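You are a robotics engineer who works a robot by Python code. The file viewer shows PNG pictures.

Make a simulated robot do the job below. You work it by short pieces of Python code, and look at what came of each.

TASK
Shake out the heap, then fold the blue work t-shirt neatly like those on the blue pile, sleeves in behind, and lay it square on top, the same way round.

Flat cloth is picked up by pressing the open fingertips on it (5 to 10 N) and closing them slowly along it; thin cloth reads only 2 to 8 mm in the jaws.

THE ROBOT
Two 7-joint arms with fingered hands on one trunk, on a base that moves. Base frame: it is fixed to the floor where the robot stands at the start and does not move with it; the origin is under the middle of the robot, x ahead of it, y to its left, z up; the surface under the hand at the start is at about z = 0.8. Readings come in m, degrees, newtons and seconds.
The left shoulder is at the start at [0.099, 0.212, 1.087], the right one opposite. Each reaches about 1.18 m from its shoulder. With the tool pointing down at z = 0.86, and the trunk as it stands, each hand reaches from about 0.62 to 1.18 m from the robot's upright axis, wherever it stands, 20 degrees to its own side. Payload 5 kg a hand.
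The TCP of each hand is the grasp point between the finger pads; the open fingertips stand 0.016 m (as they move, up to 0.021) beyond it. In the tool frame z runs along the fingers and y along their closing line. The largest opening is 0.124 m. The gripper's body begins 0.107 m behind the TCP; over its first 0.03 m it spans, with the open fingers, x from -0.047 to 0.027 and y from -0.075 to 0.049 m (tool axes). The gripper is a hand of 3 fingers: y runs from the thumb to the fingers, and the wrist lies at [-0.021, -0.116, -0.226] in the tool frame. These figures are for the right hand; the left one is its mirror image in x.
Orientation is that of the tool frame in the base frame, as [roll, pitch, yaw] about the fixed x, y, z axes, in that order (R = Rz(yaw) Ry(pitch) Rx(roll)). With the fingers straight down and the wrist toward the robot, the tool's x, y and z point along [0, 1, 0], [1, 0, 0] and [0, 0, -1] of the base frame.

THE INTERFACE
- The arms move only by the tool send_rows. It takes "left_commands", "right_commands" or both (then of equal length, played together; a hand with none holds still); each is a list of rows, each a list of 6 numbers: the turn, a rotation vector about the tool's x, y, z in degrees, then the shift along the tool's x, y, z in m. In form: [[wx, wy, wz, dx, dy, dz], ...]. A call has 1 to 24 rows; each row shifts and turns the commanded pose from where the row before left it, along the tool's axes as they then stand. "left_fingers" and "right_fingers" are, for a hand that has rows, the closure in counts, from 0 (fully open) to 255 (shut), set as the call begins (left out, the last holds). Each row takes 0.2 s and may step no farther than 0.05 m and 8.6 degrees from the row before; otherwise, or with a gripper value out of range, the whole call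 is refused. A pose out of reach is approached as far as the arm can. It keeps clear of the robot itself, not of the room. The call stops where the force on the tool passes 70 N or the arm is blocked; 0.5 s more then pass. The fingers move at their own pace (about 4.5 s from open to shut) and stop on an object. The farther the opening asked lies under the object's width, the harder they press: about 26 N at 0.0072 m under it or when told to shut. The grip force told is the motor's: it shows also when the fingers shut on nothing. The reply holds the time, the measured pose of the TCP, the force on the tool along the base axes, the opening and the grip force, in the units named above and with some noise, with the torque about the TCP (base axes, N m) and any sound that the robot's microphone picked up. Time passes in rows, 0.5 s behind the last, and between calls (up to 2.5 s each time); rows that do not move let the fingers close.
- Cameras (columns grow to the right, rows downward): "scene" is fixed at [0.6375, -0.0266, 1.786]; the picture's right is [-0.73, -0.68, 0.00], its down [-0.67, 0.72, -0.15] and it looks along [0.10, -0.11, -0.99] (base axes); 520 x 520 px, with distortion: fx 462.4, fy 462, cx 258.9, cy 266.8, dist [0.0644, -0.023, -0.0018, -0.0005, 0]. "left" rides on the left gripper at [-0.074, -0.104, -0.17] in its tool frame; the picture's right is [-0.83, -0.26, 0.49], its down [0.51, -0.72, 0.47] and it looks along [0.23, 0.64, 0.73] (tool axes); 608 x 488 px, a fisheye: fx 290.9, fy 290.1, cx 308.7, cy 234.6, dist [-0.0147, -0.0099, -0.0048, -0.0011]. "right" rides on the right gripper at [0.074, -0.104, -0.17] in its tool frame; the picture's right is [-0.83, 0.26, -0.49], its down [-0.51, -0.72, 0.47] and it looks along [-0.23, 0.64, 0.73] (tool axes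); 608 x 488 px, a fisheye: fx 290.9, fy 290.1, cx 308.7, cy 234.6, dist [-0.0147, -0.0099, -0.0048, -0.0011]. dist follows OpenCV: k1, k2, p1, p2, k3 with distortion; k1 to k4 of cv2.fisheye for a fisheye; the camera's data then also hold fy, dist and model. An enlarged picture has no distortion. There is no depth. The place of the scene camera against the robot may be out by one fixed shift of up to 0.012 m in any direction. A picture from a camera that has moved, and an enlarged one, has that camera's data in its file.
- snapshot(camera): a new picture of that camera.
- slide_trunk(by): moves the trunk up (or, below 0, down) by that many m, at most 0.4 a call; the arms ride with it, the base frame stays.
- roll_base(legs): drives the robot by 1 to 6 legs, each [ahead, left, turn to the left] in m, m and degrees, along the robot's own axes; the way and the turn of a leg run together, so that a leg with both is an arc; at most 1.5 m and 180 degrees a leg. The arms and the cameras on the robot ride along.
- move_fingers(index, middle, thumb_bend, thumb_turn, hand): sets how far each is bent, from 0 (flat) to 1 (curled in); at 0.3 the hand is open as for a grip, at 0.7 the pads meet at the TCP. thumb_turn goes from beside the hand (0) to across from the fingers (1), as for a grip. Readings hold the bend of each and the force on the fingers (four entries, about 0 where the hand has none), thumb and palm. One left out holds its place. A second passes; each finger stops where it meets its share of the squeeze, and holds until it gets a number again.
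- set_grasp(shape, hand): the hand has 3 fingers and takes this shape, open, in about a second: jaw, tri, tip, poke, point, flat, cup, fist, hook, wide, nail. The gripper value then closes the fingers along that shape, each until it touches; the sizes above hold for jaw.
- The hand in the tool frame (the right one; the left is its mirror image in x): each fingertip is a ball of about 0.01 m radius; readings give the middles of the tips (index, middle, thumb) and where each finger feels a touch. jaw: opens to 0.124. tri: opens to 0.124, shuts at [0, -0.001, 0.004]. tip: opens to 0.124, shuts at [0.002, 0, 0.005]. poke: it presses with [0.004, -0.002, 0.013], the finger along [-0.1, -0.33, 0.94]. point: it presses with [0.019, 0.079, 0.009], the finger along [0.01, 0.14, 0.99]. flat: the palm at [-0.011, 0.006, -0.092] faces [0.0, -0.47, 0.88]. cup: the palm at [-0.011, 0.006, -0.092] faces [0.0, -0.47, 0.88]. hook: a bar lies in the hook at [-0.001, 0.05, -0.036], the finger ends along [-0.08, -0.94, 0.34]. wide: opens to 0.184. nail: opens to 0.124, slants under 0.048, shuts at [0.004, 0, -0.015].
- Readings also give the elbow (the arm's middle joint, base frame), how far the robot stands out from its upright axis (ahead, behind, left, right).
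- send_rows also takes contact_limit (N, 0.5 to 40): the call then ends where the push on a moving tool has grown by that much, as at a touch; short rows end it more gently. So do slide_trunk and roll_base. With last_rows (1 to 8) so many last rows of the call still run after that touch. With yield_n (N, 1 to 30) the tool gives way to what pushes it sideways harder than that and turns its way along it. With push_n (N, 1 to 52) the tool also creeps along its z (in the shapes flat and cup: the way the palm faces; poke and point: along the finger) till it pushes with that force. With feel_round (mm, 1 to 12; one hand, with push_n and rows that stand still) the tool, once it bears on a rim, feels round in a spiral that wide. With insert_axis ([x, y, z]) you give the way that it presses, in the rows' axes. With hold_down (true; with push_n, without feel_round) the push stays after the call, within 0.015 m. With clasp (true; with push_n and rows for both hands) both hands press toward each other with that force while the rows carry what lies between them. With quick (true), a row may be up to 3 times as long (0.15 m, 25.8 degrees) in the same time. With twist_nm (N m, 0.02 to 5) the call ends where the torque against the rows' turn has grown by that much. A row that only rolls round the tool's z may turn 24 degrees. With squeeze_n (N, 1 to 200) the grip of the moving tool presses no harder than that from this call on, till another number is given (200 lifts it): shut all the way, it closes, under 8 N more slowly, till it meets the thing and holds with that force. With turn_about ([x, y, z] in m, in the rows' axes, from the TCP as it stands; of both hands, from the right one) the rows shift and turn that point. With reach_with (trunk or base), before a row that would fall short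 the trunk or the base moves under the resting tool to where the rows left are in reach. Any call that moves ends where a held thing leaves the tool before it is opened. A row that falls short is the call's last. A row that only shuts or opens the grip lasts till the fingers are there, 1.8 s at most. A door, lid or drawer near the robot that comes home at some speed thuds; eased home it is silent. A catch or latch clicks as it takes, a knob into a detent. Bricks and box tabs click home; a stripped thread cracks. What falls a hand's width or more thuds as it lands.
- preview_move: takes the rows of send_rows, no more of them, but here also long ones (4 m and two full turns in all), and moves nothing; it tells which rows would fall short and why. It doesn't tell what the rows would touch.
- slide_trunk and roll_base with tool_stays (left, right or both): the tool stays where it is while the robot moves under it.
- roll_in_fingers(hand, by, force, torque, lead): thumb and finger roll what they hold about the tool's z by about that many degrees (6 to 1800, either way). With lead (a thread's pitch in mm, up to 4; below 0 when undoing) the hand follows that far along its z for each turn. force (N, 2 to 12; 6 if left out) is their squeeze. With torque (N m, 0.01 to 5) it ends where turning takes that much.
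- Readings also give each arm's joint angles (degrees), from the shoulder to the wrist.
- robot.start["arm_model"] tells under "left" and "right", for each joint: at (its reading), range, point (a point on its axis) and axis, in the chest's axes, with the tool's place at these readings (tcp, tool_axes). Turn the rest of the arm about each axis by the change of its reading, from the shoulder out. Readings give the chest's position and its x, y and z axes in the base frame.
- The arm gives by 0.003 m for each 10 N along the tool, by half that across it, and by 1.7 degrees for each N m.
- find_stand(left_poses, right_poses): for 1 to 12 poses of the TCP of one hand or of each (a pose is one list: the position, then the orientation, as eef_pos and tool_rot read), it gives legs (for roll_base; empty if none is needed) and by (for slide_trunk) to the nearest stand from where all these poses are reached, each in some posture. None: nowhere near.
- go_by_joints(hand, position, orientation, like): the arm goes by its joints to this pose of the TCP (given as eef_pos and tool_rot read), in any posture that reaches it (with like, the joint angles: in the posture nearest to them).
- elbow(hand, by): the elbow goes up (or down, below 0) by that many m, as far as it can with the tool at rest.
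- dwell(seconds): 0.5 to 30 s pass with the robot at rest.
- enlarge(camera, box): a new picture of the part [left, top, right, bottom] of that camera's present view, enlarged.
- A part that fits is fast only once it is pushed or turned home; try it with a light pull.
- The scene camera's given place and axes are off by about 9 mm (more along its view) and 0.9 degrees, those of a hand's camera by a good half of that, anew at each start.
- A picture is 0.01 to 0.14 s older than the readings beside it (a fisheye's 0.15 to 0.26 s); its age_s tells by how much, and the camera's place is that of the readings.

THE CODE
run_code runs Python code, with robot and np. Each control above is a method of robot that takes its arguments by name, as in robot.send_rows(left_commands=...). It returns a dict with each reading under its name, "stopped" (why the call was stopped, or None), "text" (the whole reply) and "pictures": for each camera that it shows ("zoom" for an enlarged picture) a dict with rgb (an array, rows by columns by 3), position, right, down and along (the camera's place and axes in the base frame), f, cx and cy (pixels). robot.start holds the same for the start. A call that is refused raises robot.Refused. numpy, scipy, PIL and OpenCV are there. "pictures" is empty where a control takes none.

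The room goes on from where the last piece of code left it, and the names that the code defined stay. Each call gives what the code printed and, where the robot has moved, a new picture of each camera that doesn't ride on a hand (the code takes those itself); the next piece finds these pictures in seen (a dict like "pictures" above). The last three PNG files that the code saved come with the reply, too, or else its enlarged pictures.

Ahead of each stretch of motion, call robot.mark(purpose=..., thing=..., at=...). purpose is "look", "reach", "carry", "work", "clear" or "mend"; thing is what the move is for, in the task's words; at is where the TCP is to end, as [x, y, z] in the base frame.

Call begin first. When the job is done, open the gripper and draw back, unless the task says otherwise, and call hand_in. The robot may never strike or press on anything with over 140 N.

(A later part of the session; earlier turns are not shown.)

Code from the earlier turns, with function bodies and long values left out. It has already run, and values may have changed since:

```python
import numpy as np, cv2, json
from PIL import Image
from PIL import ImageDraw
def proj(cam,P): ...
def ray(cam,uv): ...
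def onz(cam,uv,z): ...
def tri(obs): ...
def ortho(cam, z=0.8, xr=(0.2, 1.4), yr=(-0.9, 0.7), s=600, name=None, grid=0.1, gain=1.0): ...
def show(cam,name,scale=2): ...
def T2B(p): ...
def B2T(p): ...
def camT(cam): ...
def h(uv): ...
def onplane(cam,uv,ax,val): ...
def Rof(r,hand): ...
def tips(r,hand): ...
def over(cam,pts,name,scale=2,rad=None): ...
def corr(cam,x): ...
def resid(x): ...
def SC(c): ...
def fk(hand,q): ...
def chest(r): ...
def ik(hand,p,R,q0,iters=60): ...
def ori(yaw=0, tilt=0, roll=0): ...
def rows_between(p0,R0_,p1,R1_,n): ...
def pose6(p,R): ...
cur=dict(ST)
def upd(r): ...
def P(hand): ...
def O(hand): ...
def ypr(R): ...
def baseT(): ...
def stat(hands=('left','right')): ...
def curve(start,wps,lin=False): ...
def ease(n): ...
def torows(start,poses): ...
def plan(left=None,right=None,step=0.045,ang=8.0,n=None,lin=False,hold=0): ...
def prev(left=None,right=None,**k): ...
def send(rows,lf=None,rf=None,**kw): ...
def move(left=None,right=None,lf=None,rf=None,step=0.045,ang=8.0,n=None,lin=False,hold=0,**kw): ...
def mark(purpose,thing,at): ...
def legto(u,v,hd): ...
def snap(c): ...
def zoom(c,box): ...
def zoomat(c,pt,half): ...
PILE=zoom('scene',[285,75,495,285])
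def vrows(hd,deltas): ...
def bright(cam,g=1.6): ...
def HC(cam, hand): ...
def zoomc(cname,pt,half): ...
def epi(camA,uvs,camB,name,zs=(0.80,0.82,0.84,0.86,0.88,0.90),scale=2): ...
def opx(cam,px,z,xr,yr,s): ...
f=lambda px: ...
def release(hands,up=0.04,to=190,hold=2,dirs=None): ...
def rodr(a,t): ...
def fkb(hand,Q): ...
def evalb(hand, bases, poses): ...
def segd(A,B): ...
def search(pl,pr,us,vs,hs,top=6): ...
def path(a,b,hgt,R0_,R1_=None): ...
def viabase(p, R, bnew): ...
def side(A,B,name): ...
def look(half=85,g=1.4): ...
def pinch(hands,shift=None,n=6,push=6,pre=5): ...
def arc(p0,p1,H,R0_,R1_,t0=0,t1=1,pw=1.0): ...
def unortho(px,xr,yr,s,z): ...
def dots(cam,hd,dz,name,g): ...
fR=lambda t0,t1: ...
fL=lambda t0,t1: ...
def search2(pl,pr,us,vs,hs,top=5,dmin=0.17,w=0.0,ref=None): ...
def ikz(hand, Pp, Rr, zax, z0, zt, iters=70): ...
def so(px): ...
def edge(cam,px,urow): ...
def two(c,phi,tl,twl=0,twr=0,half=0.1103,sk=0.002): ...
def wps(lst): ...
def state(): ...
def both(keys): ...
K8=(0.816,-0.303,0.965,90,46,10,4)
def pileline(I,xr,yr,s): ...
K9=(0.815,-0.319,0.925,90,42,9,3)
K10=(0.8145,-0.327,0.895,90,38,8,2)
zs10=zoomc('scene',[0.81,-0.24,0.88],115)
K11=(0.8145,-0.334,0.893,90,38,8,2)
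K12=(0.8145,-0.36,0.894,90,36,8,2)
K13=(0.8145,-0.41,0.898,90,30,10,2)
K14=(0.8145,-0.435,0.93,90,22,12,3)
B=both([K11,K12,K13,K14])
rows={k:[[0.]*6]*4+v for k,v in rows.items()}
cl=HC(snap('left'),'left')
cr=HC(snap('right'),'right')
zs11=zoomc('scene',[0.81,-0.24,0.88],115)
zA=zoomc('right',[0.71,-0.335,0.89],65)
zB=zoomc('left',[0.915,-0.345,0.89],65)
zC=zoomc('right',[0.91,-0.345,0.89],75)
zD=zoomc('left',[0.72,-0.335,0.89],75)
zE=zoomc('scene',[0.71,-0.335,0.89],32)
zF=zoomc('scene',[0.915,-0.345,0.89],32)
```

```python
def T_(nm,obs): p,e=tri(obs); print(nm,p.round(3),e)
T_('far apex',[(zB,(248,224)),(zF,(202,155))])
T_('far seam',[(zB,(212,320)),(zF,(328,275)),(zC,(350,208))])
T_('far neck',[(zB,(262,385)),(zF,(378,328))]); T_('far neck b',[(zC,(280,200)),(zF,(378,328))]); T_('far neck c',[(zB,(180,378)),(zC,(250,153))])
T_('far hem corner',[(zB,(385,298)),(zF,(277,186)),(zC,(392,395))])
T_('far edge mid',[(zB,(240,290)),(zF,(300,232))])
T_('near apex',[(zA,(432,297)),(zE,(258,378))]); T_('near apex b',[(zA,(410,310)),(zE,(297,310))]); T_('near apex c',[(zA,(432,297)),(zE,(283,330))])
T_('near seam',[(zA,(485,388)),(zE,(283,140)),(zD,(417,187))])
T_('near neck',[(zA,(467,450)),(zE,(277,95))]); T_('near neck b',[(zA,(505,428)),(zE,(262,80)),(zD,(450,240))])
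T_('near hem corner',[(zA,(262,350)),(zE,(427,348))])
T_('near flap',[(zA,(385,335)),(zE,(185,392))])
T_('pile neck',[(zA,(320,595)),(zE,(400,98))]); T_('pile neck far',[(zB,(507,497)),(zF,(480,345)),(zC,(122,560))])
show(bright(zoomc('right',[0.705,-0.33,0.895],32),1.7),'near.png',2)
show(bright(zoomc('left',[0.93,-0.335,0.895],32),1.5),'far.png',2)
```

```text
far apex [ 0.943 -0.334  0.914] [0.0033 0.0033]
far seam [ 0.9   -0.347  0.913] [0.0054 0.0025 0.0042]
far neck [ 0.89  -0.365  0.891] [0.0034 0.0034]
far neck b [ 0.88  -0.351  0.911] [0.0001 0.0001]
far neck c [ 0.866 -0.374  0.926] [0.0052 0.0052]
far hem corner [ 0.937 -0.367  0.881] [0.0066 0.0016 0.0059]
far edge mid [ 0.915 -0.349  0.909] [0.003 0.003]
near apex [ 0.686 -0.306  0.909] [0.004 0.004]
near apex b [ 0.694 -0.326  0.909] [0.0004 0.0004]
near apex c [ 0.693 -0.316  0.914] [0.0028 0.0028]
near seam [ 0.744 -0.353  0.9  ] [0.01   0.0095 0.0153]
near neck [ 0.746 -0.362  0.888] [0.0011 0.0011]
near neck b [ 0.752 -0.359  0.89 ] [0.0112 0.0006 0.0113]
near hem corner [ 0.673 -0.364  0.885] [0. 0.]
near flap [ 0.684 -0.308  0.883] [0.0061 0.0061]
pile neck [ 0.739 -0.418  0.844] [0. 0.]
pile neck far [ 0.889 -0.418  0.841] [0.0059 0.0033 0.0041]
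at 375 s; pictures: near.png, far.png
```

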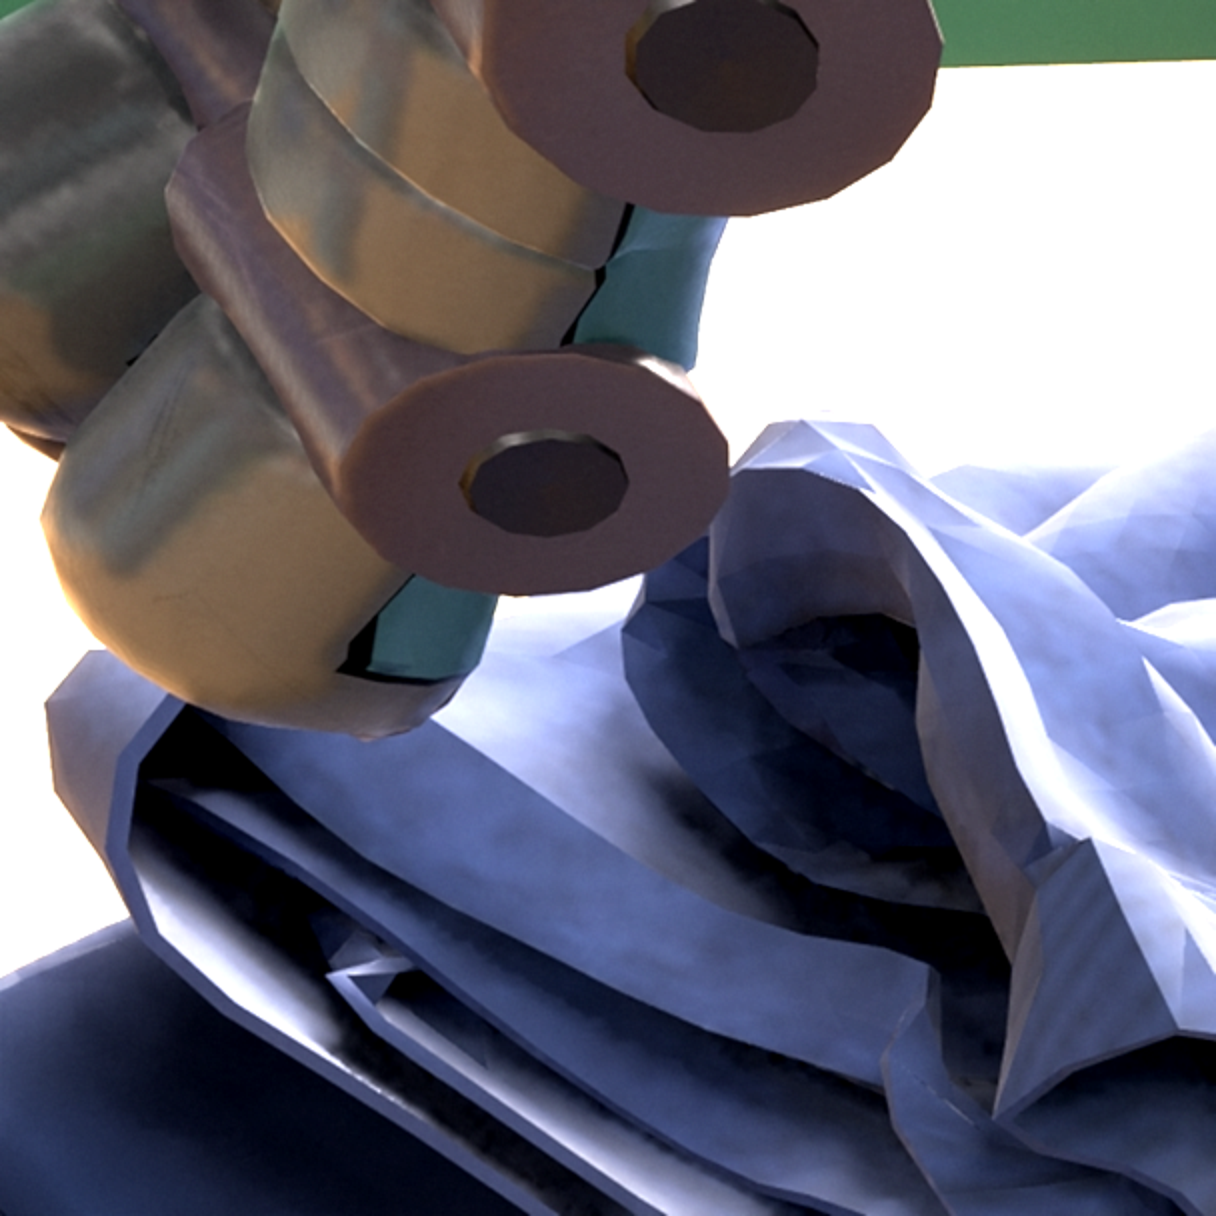

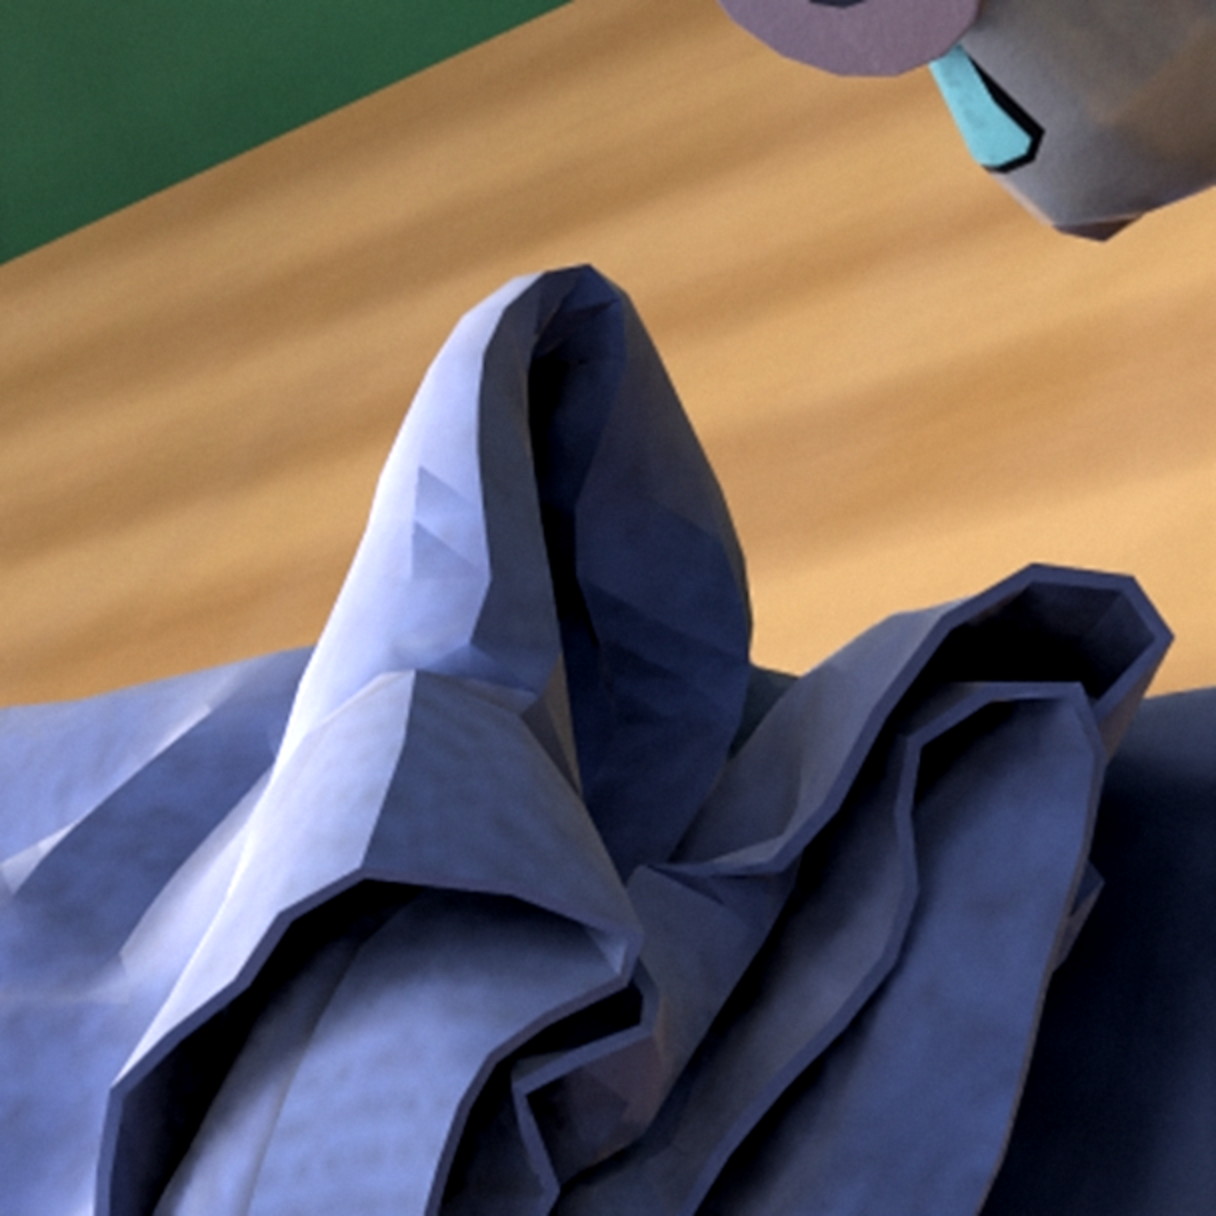

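```python
RLs=two((0,0,0),90,42,8,2)[0][1]; RRs=two((0,0,0),90,42,8,2)[1][1]
gL=np.array([0.709,-0.326,0.905]); gR=np.array([0.928,-0.332,0.912])
aL=gL-0.035*RLs[:,2]; aR=gR-0.035*RRs[:,2]
print(aL,aR)
prev(left=[(aL,RLs),(gL,RLs)],right=[(aR,RRs),(gR,RRs)])
mark('mend','shoulders of the folded t-shirt',[0.82,-0.33,0.908])
move(left=[(aL+[0,-0.03,0.01],two((0,0,0),90,35,9,2)[0][1]),(aL,RLs)],right=[(aR+[0,-0.03,0.008],two((0,0,0),90,35,9,2)[1][1]),(aR,RRs)],lf=196,rf=196,step=0.025)
stat(['left','right'])
def dots2(cam,hd,d,g):
    I=Image.fromarray(bright(cam,g)['rgb']); D=ImageDraw.Draw(I)
    for t in tips(cur,hd):
        t=B2T(t)
        for k,col in ((0,'yellow'),(1,'red')):
            x,y=proj(cam,t+k*np.array(d)); x2,y2=proj(cam,t+k*np.array(d)+0.0095*np.array(cam['right'])); r_=np.hypot(x2-x,y2-y); D.ellipse([x-r_,y-r_,x+r_,y+r_],outline=col,width=1)
    return I
dL=gL-P('left'); dR=gR-P('right')
zA=zoomc('right',gL,50); zD=zoomc('left',gL,65); zB=zoomc('left',gR,50); zC=zoomc('right',gR,65)
zE=zoomc('scene',gL,32); zF=zoomc('scene',gR,32)
side(dots2(zA,'left',dL,1.6),dots2(zD,'left',dL,1.4),'near.png'); side(dots2(zB,'right',dR,1.4),dots2(zC,'right',dR,1.6),'far.png'); side(dots2(zE,'left',dL,1.2),dots2(zF,'right',dR,1.3),'sc.png')
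```

```text
[ 0.709      -0.34941957  0.93101007] [ 0.928      -0.35541957  0.93801007]
4 rows; every row is in reach
left fingertips at the last pose, as now bent (base frame): [[0.567, -0.55, 0.912], [0.548, -0.535, 0.918], [0.532, -0.567, 0.888]]
right fingertips at the last pose, as now bent (base frame): [[0.746, -0.62, 0.923], [0.768, -0.63, 0.924], [0.741, -0.656, 0.894]]
["left joints allow a turn about the tool's z of: [230.0, -70.0]", "right joints allow a turn about the tool's z of: [0.0, 0.0]"]
left P [ 0.7088 -0.3488  0.9312] ypr [59.2 37.9 19.8] F [ 0.5 -1.5 -1.4] gap 0.029 grip 0.2 ff [0.1, 0.0, 0.1, 0.0, 0.1, 0.1] q [126.9, -2.6, -97.3, 101.1, 15.1, -106.0, 85.7] elb [ 0.25 -0.36  1.09]
right P [ 0.9283 -0.3553  0.9382] ypr [88.6 42.   0.9] F [-0.3 -0.1  0.3] gap 0.0284 grip 0.0 ff [0.0, 0.0, 0.0, 0.0, 0.1, 0.1] q [83.7, 85.7, -52.5, 105.8, 80.9, -7.2, 5.8] elb [ 0.91 -1.03  1.06]
base [ 0.21  -0.958 70.8  ] t 377.0 stopped None chest [-0.0935, -0.9071, 1.0994]
at 377 s; pictures: scene, near.png, far.png, sc.png
```

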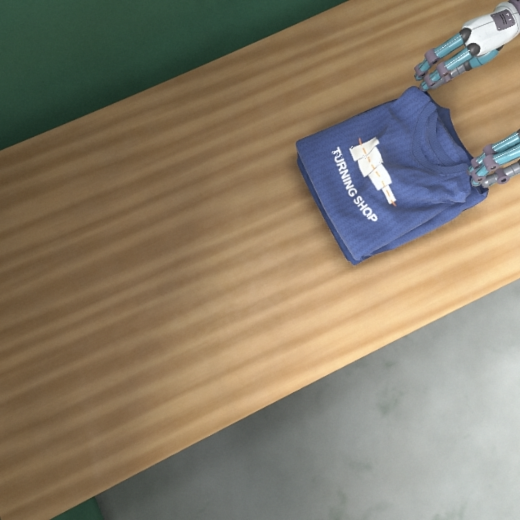

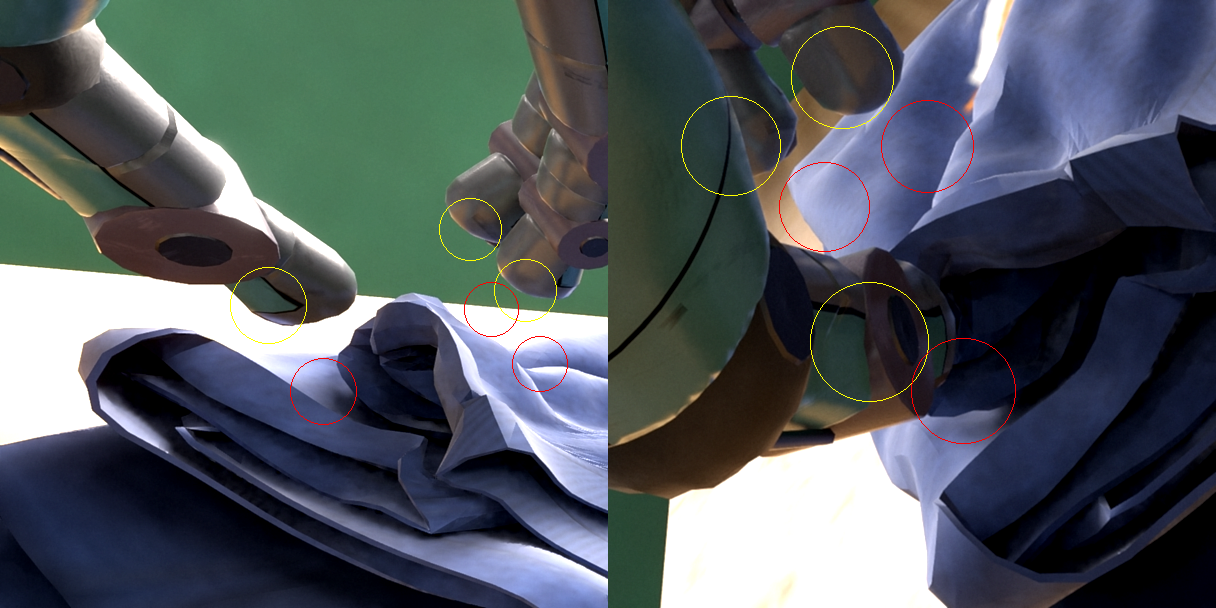

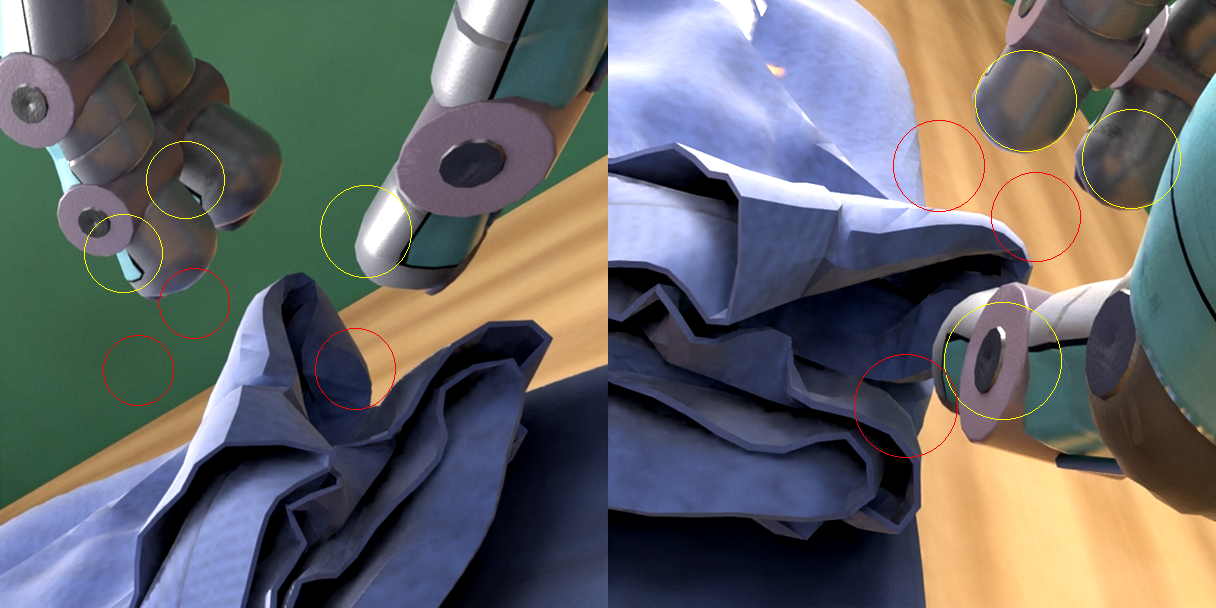

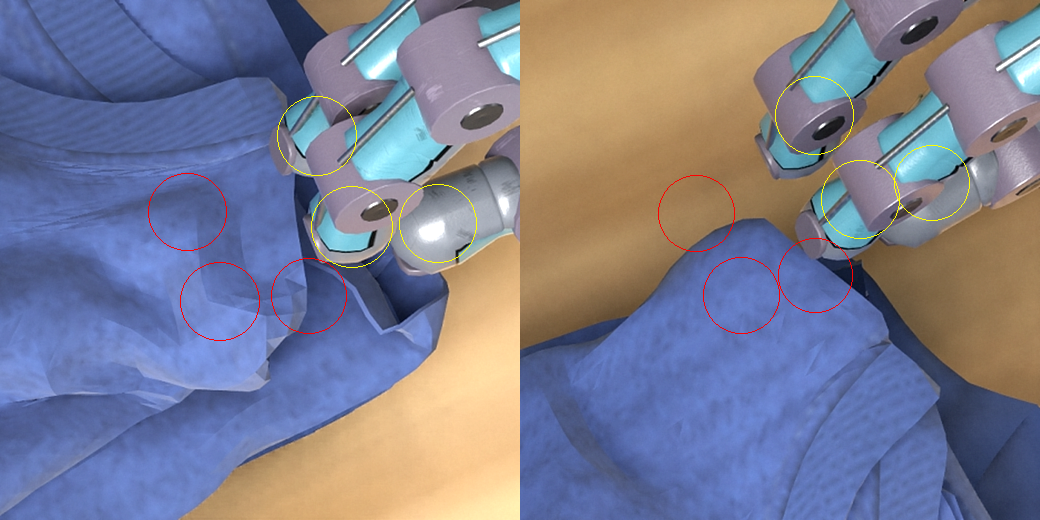

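```python
gL=np.array([0.709,-0.325,0.908]); gR=np.array([0.926,-0.328,0.918])
move(left=[(gL,RLs)],right=[(gR,RRs)],step=0.014)
send({'left':[[0.]*6]*6,'right':[[0.]*6]*6},lf=255,rf=255); stat(['left','right'])
za=zoomc('left',gL,65); zb=zoomc('right',gR,65)
mark('mend','shoulders of the folded t-shirt',[0.813,-0.38,0.89])
move(left=[([0.706,-0.342,0.925],RLs),([0.702,-0.362,0.932],RLs)],right=[([0.927,-0.344,0.932],RRs),([0.927,-0.362,0.938],RRs)],step=0.012)
stat(['left','right'])
cl=HC(snap('left'),'left'); cr=HC(snap('right'),'right')
zc_=zoomc('left',P('left')+[0.02,0,-0.01],95); zd=zoomc('right',P('right')+[-0.02,0,-0.01],95)
side(Image.fromarray(bright(zc_,1.5)['rgb']),Image.fromarray(bright(zd,1.7)['rgb']),'hands.png')
zs12=zoomc('scene',[0.81,-0.24,0.88],115); show(bright(zs12,1.3),'zs.png',2)
pileline(ortho(bright(zs12,1.3),0.875,(0.62,1.0),(-0.46,0.0),2000,None,0.02),(0.62,1.0),(-0.46,0.0),2000).save('o.png')
```

```text
["left joints allow a turn about the tool's z of: [230.0, -20.0]", "right joints allow a turn about the tool's z of: [0.0, 0.0]"]
["left joints allow a turn about the tool's z of: [230.0, -20.0]", "right joints allow a turn about the tool's z of: [0.0, 0.0]"]
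left P [ 0.7085 -0.3254  0.9076] ypr [59.2 37.5 19.8] F [-0.1 -1.4 -1.4] gap 0.0 grip 26.4 ff [0.1, 0.0, 0.0, 0.0, 0.0, 0.1] q [122.5, -1.1, -96.2, 99.1, 10.7, -103.4, 83.0] elb [ 0.24 -0.36  1.06]
right P [ 0.9259 -0.3276  0.9177] ypr [88.6 41.9  0.9] F [-0.2  0.   0.3] gap 0.0 grip 25.5 ff [0.0, 0.0, 0.0, 0.0, 0.1, 0.0] q [82.8, 81.2, -51.8, 103.1, 74.1, -8.1, 9.9] elb [ 0.91 -1.01  1.04]
base [ 0.21  -0.958 70.8  ] t 381.2 stopped None chest [-0.0937, -0.9071, 1.1009]
["left joints allow a turn about the tool's z of: [230.0, -10.0]", "right joints allow a turn about the tool's z of: [0.0, 0.0]"]
left P [ 0.7028 -0.3616  0.9319] ypr [58.9 37.5 20.3] F [ 0.5 -1.  -1.7] gap 0.0 grip 25.8 ff [0.0, 0.0, 0.1, 0.1, 0.0, 0.0] q [121.1, -2.3, -92.4, 102.6, 9.1, -109.0, 79.3] elb [ 0.25 -0.36  1.05]
right P [ 0.9266 -0.3618  0.9378] ypr [88.5 41.9  1.1] F [-0.2  0.2  0.3] gap 0.0 grip 26.5 ff [0.1, 0.0, 0.0, 0.1, 0.1, 0.0] q [82.7, 86.6, -52.3, 106.6, 80.0, -6.4, 7.0] elb [ 0.91 -1.04  1.07]
base [ 0.21  -0.958 70.8  ] t 382.7 stopped None chest [-0.0937, -0.907, 1.1011]
at 384 s; pictures: scene, hands.png, zs.png, o.png
```

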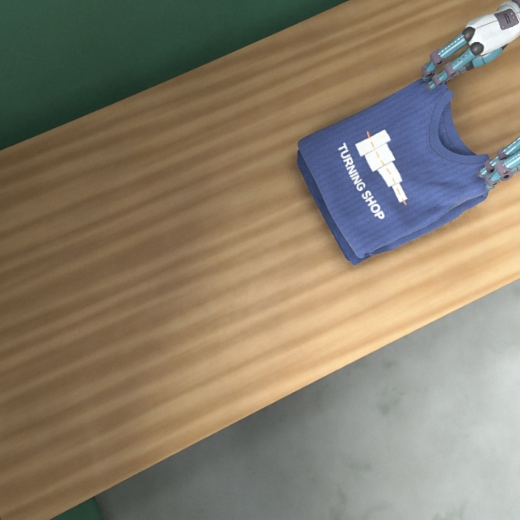

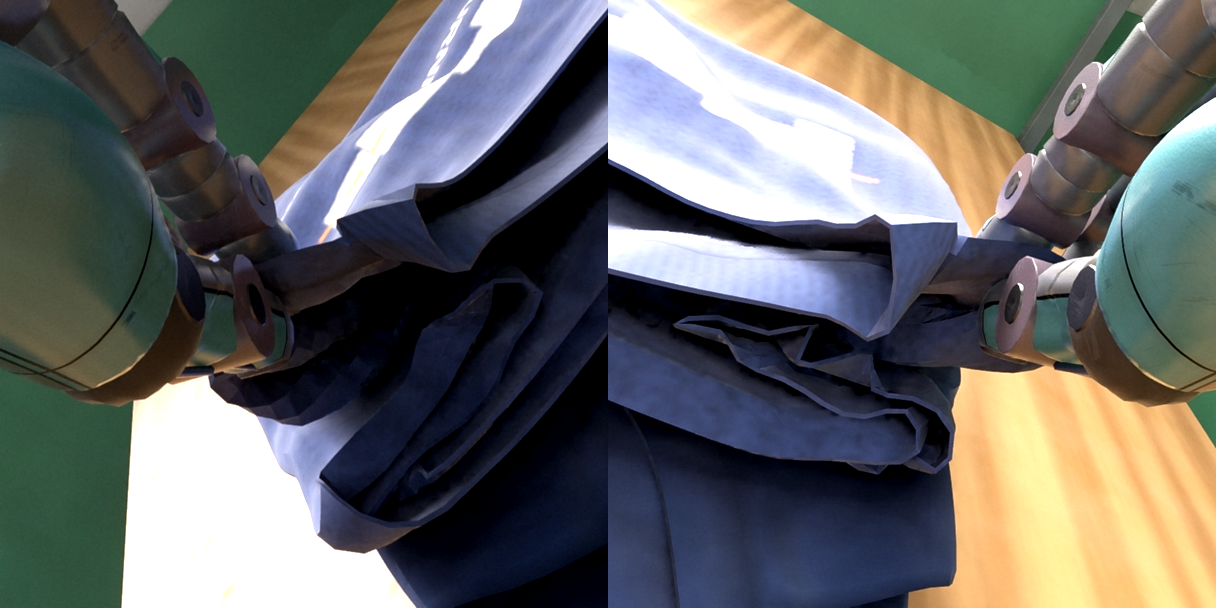

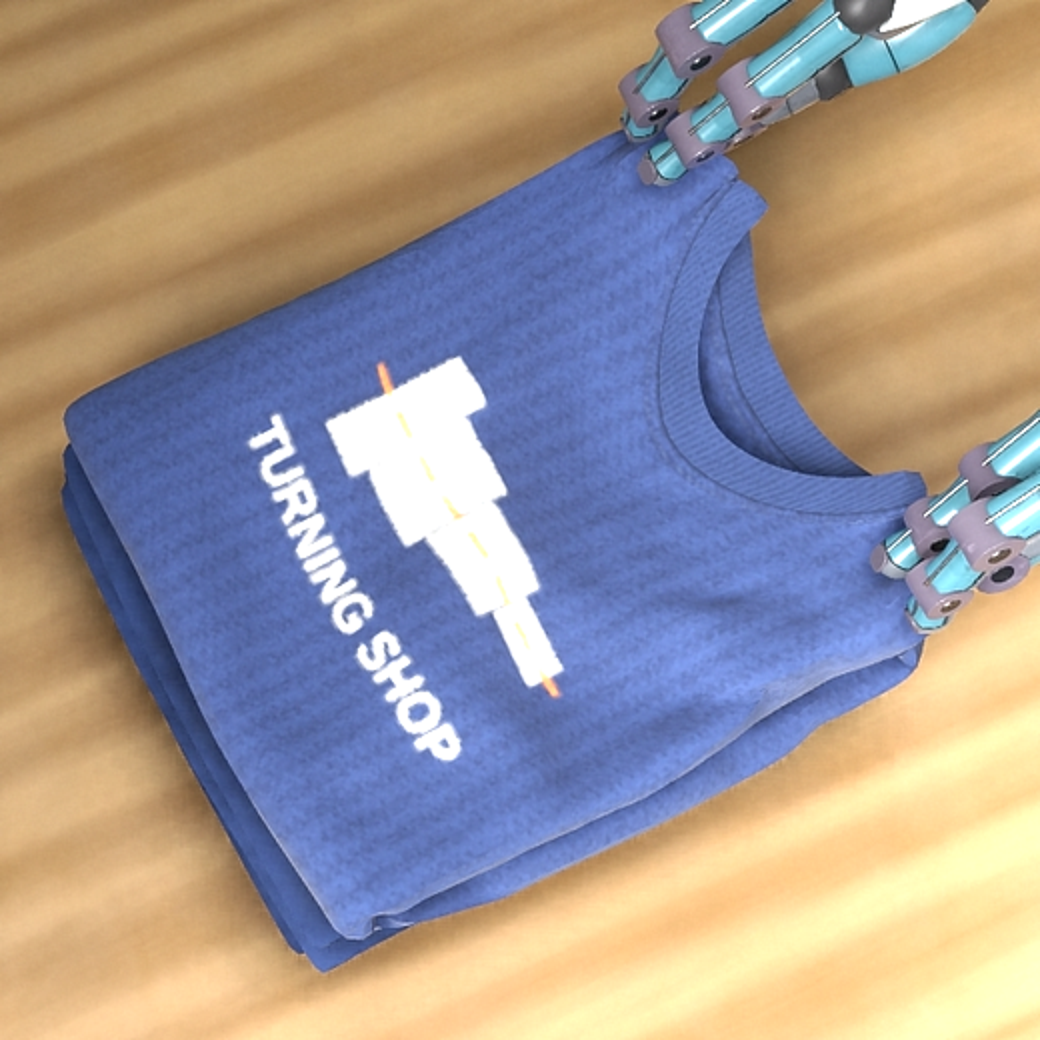

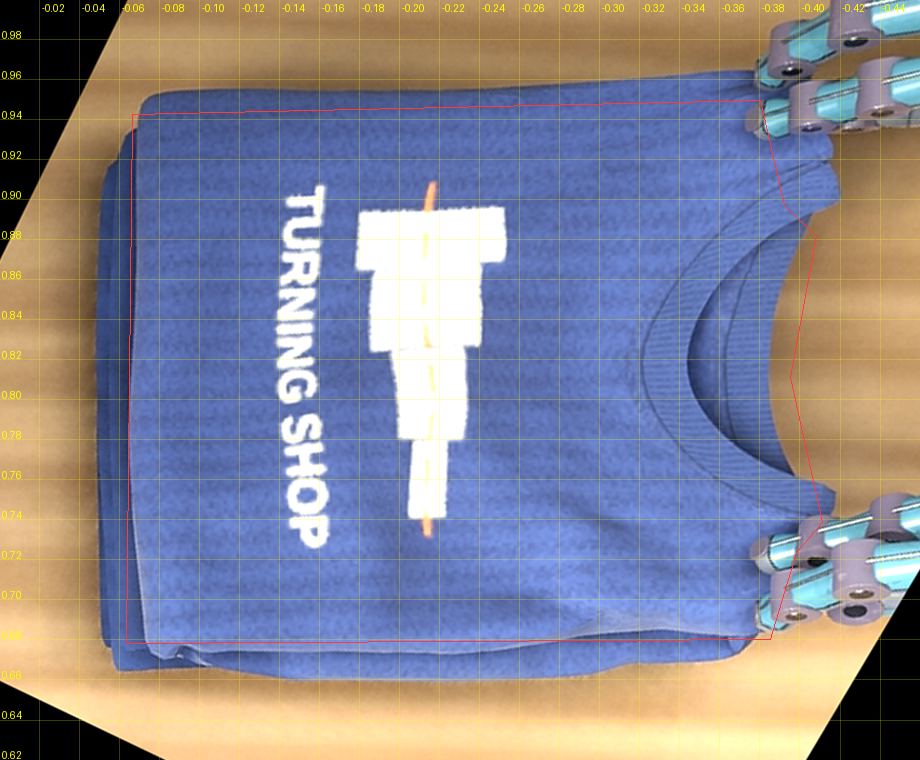

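```python
def RR2(tl,twl=8,twr=2): w=two((0,0,0),90,tl,twl,twr); return w[0][1],w[1][1]
Ra=RR2(39); Rb_=RR2(36)
wl=[([0.700,-0.371,0.910],Ra[0]),([0.698,-0.376,0.890],Rb_[0])]; wr=[([0.927,-0.371,0.917],Ra[1]),([0.927,-0.376,0.898],Rb_[1])]
prev(left=wl,right=wr)
move(left=wl,right=wr,step=0.014); stat(['left','right'])
mark('clear','folded t-shirt',[0.813,-0.47,0.93])
Rc_=RR2(33); Rd=RR2(25,12,3)
wl=[([0.698,-0.400,0.890],Rb_[0]),([0.699,-0.440,0.897],Rc_[0]),([0.702,-0.468,0.935],Rd[0])]; wr=[([0.927,-0.400,0.898],Rb_[1]),([0.928,-0.440,0.904],Rc_[1]),([0.928,-0.468,0.94],Rd[1])]
prev(left=wl,right=wr)
rows,_=plan(wl,wr,0.022,8.0); rows={k:[[0.]*6]*3+v for k,v in rows.items()}
send(rows,lf=210,rf=210); stat(['left','right'])
cl=HC(snap('left'),'left'); cr=HC(snap('right'),'right')
zc_=zoomc('left',[0.83,-0.3,0.87],125); zd=zoomc('right',[0.79,-0.3,0.87],125)
side(Image.fromarray(bright(zc_,1.3)['rgb']),Image.fromarray(bright(zd,1.5)['rgb']),'hands.png')
zs13=zoomc('scene',[0.81,-0.24,0.88],115); show(bright(zs13,1.3),'zs.png',2)
pileline(ortho(bright(zs13,1.3),0.875,(0.62,1.0),(-0.46,0.0),2000,None,0.02),(0.62,1.0),(-0.46,0.0),2000).save('o.png')
```

```text
1 rows; every row is in reach
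left fingertips at the last pose, as now bent (base frame): [[0.531, -0.6, 0.887], [0.506, -0.587, 0.891], [0.511, -0.604, 0.881]]
right fingertips at the last pose, as now bent (base frame): [[0.727, -0.672, 0.898], [0.748, -0.684, 0.898], [0.728, -0.69, 0.888]]
["left joints allow a turn about the tool's z of: [240.0, -10.0]", "right joints allow a turn about the tool's z of: [0.0, 0.0]"]
left P [ 0.6973 -0.3763  0.8906] ypr [61.2 32.5 16.4] F [ 0.7 -1.1 -1.1] gap 0.0 grip 26.2 ff [0.0, 0.0, 0.0, 0.0, 0.0, 0.1] q [117.6, -1.7, -91.6, 103.4, 11.1, -108.7, 81.3] elb [ 0.25 -0.37  1.02]
right P [ 0.9276 -0.3766  0.8981] ypr [88.8 36.3  0.7] F [-0.7  0.4  1.3] gap 0.0 grip 25.9 ff [0.0, 0.1, 0.0, 0.1, 0.1, 0.1] q [81.5, 87.0, -53.1, 106.6, 83.1, -10.0, 3.4] elb [ 0.91 -1.04  1.07]
base [ 0.21  -0.958 70.8  ] t 384.9 stopped None chest [-0.0934, -0.9067, 1.0996]
4 rows; every row is in reach
left fingertips at the last pose, as now bent (base frame): [[0.502, -0.689, 0.93], [0.478, -0.674, 0.934], [0.482, -0.693, 0.926]]
right fingertips at the last pose, as now bent (base frame): [[0.694, -0.758, 0.938], [0.716, -0.769, 0.938], [0.695, -0.777, 0.932]]
["left joints allow a turn about the tool's z of: [220.0, -70.0]", "right joints allow a turn about the tool's z of: [0.0, 0.0]"]
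left P [ 0.7022 -0.4679  0.9343] ypr [59.5 22.1 12.4] F [ 0.3 -0.7 -1. ] gap 0.0205 grip 0.1 ff [0.1, 0.0, 0.0, 0.0, 0.0, 0.1] q [124.0, -5.8, -87.2, 107.3, 29.7, -111.8, 85.6] elb [ 0.28 -0.38  1.07]
right P [ 0.928  -0.4678  0.9406] ypr [88.1 25.2  1. ] F [-0.1 -0.   0.3] gap 0.0224 grip 0.1 ff [0.1, 0.1, 0.1, 0.0, 0.1, 0.1] q [87.2, 97.9, -54.2, 112.9, 97.4, -23.4, -3.4] elb [ 0.89 -1.11  1.13]
base [ 0.21  -0.958 70.8  ] t 388.5 stopped None chest [-0.0936, -0.9068, 1.0997]
at 388 s; pictures: scene, hands.png, zs.png, o.png
```

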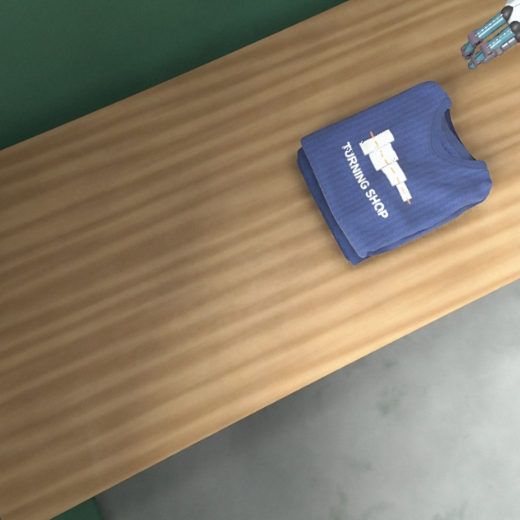

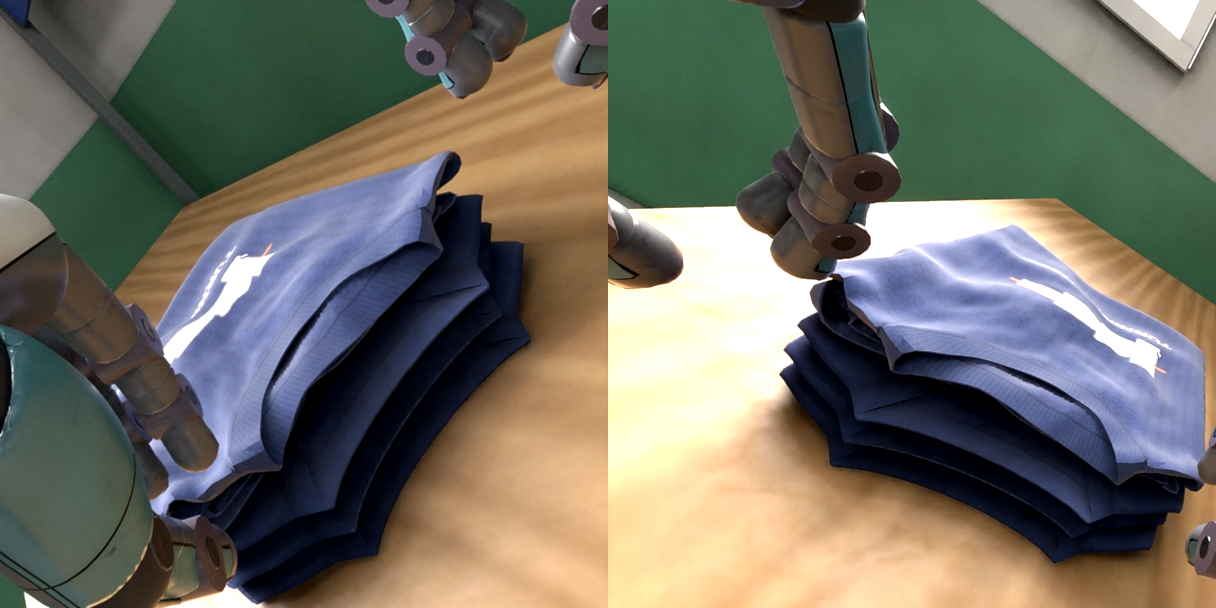

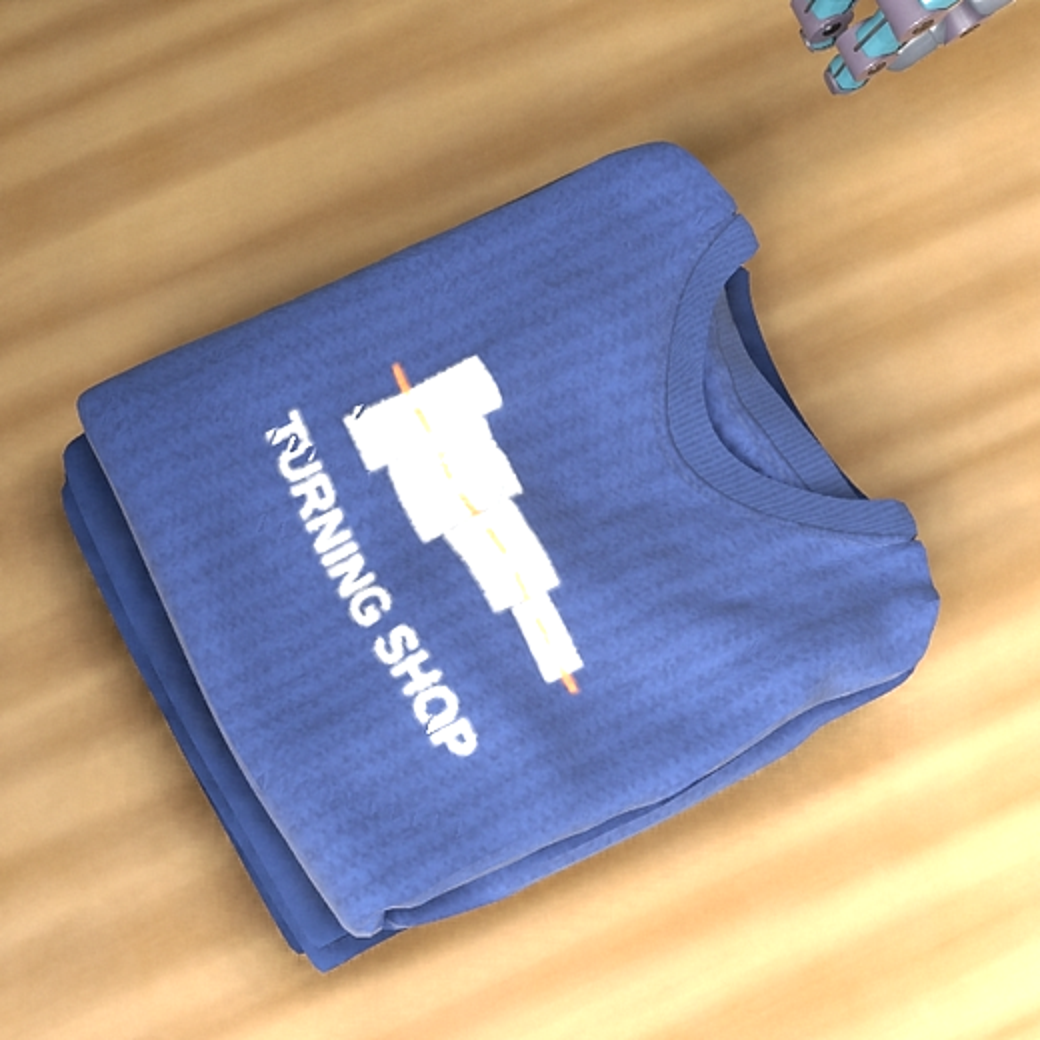

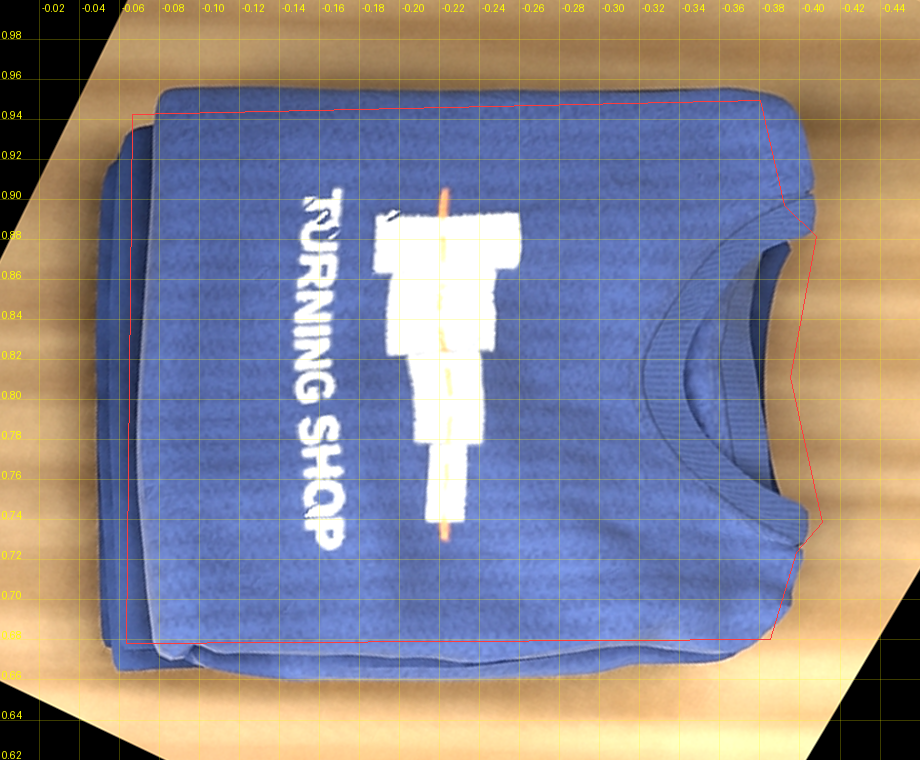

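```python
Re=RR2(30,18,4)
wl=[([0.705,-0.475,0.985],RR2(27,15,3)[0]),([0.715,-0.48,1.05],Re[0])]; wr=[([0.93,-0.478,0.99],RR2(24,15,3)[1]),([0.94,-0.49,1.055],RR2(22,18,4)[1])]
prev(left=wl,right=wr)
mark('clear','folded t-shirt',[0.83,-0.485,1.05])
move(left=wl,right=wr,lf=0,rf=0,step=0.02,hold=8); stat(['left','right'])
zs14=zoomc('scene',[0.81,-0.24,0.88],115); show(bright(zs14,1.3),'zs.png',2)
side(pileline(ortho(bright(PILE,1.3),0.854,(0.62,1.0),(-0.46,0.0),1300,None,0.05),(0.62,1.0),(-0.46,0.0),1300),pileline(ortho(bright(zs14,1.3),0.878,(0.62,1.0),(-0.46,0.0),1300,None,0.05),(0.62,1.0),(-0.46,0.0),1300),'o.png')
cl=HC(snap('left'),'left'); cr=HC(snap('right'),'right')
side(Image.fromarray(bright(cl,1.2)['rgb']),Image.fromarray(bright(cr,1.4)['rgb']),'hands.png')
```

```text
4 rows; every row is in reach
left fingertips at the last pose, as now bent (base frame): [[0.518, -0.699, 1.052], [0.504, -0.68, 1.059], [0.48, -0.713, 1.038]]
right fingertips at the last pose, as now bent (base frame): [[0.703, -0.771, 1.058], [0.724, -0.78, 1.058], [0.694, -0.811, 1.043]]
["left joints allow a turn about the tool's z of: [200.0, -60.0]", "right joints allow a turn about the tool's z of: [100.0, -170.0]"]
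left P [ 0.7157 -0.4797  1.0503] ypr [52.4 24.3 17.6] F [ 0.4 -0.9 -1.5] gap 0.1172 grip 0.0 ff [0.0, 0.0, 0.1, 0.0, 0.0, 0.0] q [145.9, -6.7, -89.9, 105.3, 47.9, -102.8, 87.0] elb [ 0.28 -0.41  1.25]
right P [ 0.9395 -0.4896  1.0544] ypr [86.9 21.9  1.2] F [ 0.  -0.1  0.3] gap 0.1188 grip 0.2 ff [0.1, 0.0, 0.1, 0.0, 0.0, 0.1] q [92.1, 97.9, -43.2, 110.2, 101.7, -41.8, -2.1] elb [ 0.89 -1.11  1.13]
base [ 0.21  -0.958 70.8  ] t 391.8 stopped None chest [-0.0934, -0.907, 1.1003]
at 394 s; pictures: scene, zs.png, o.png, hands.png
```

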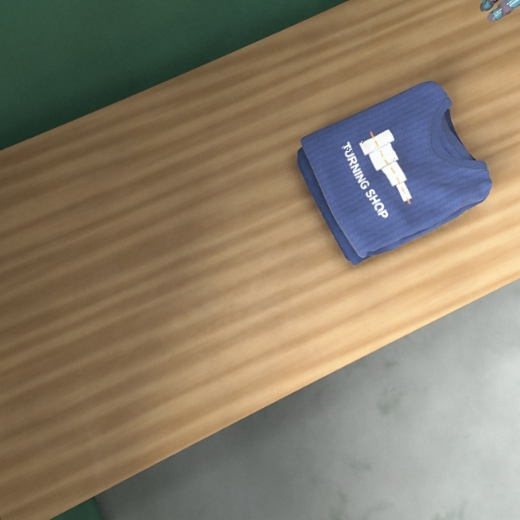

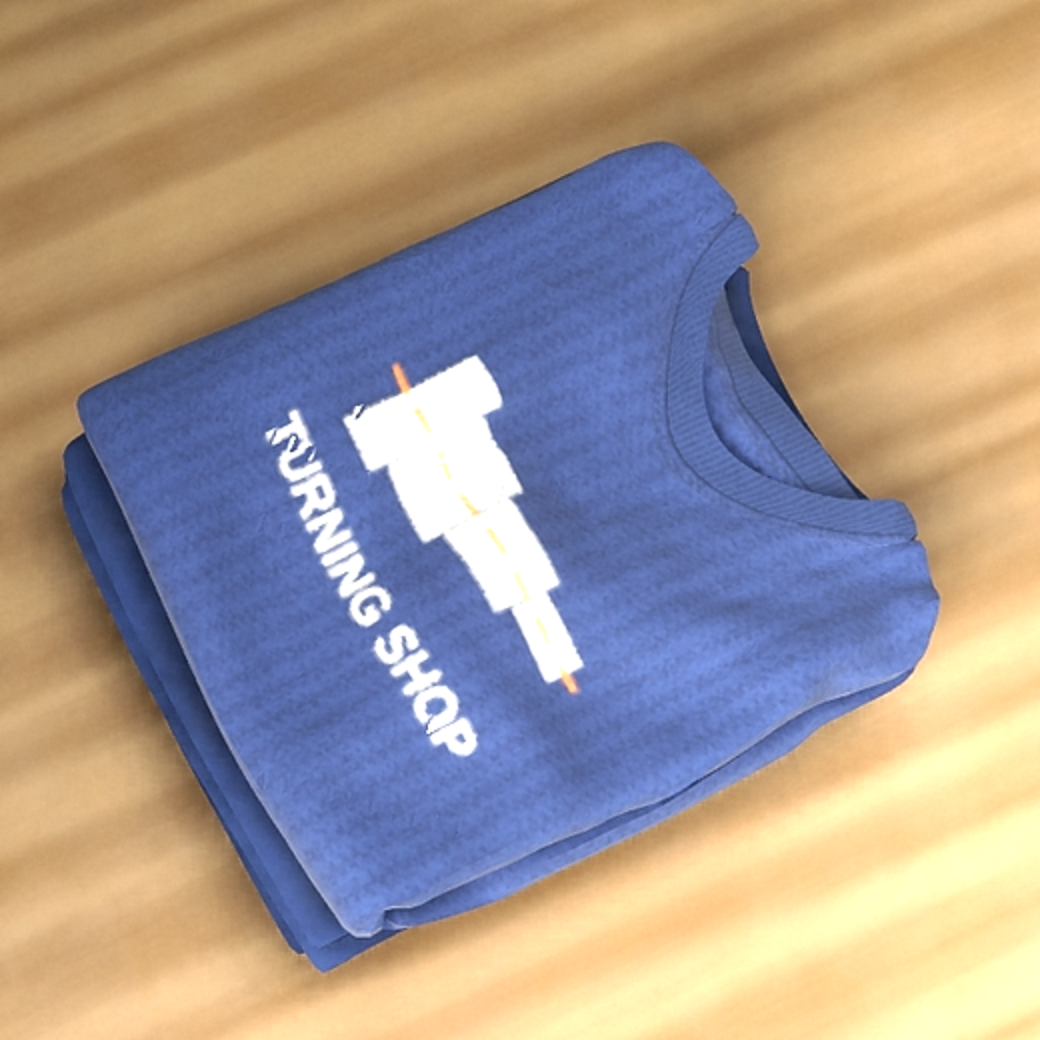

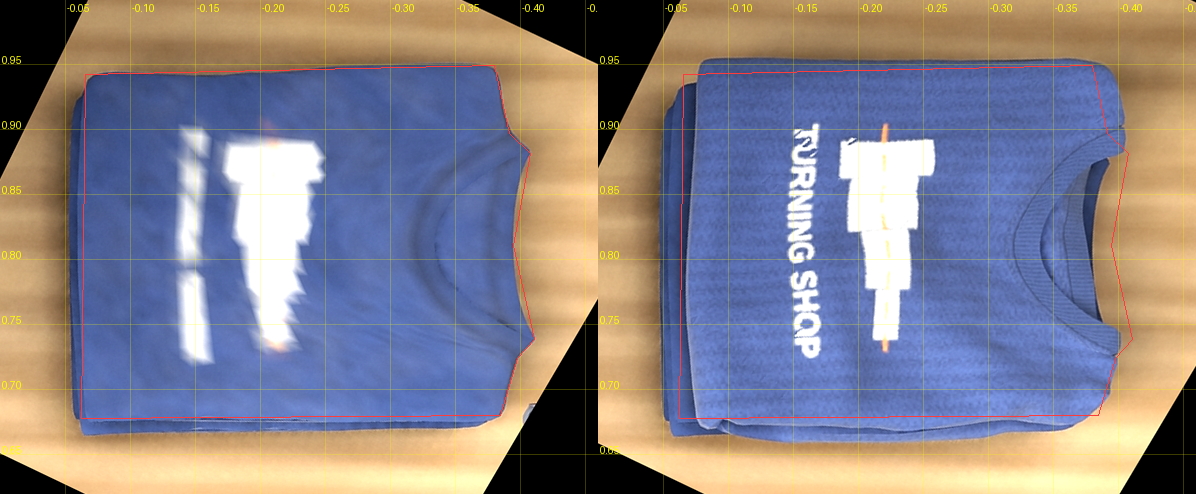

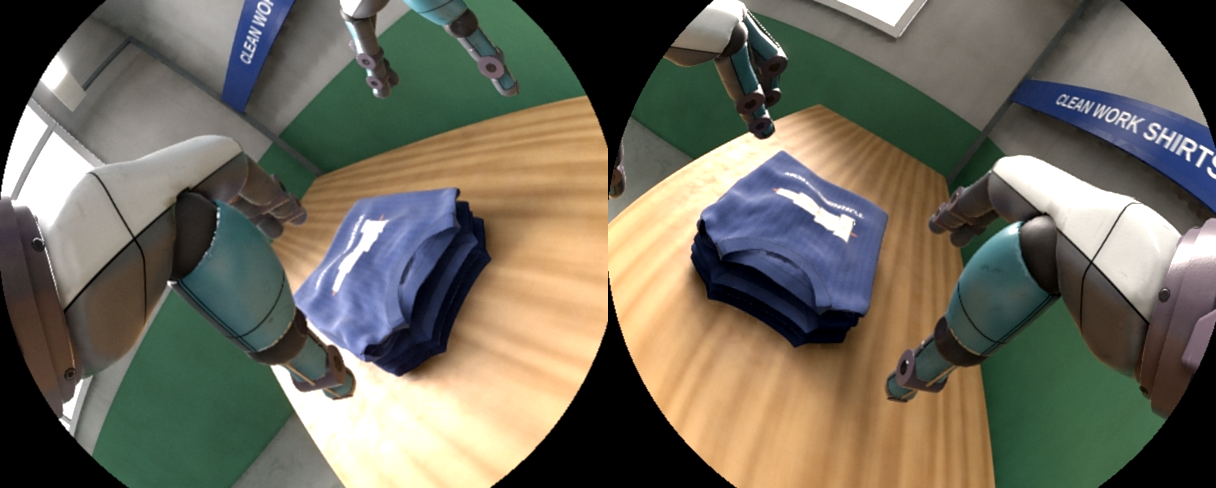

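Request:
hand_in()

```text
Handed in.
```

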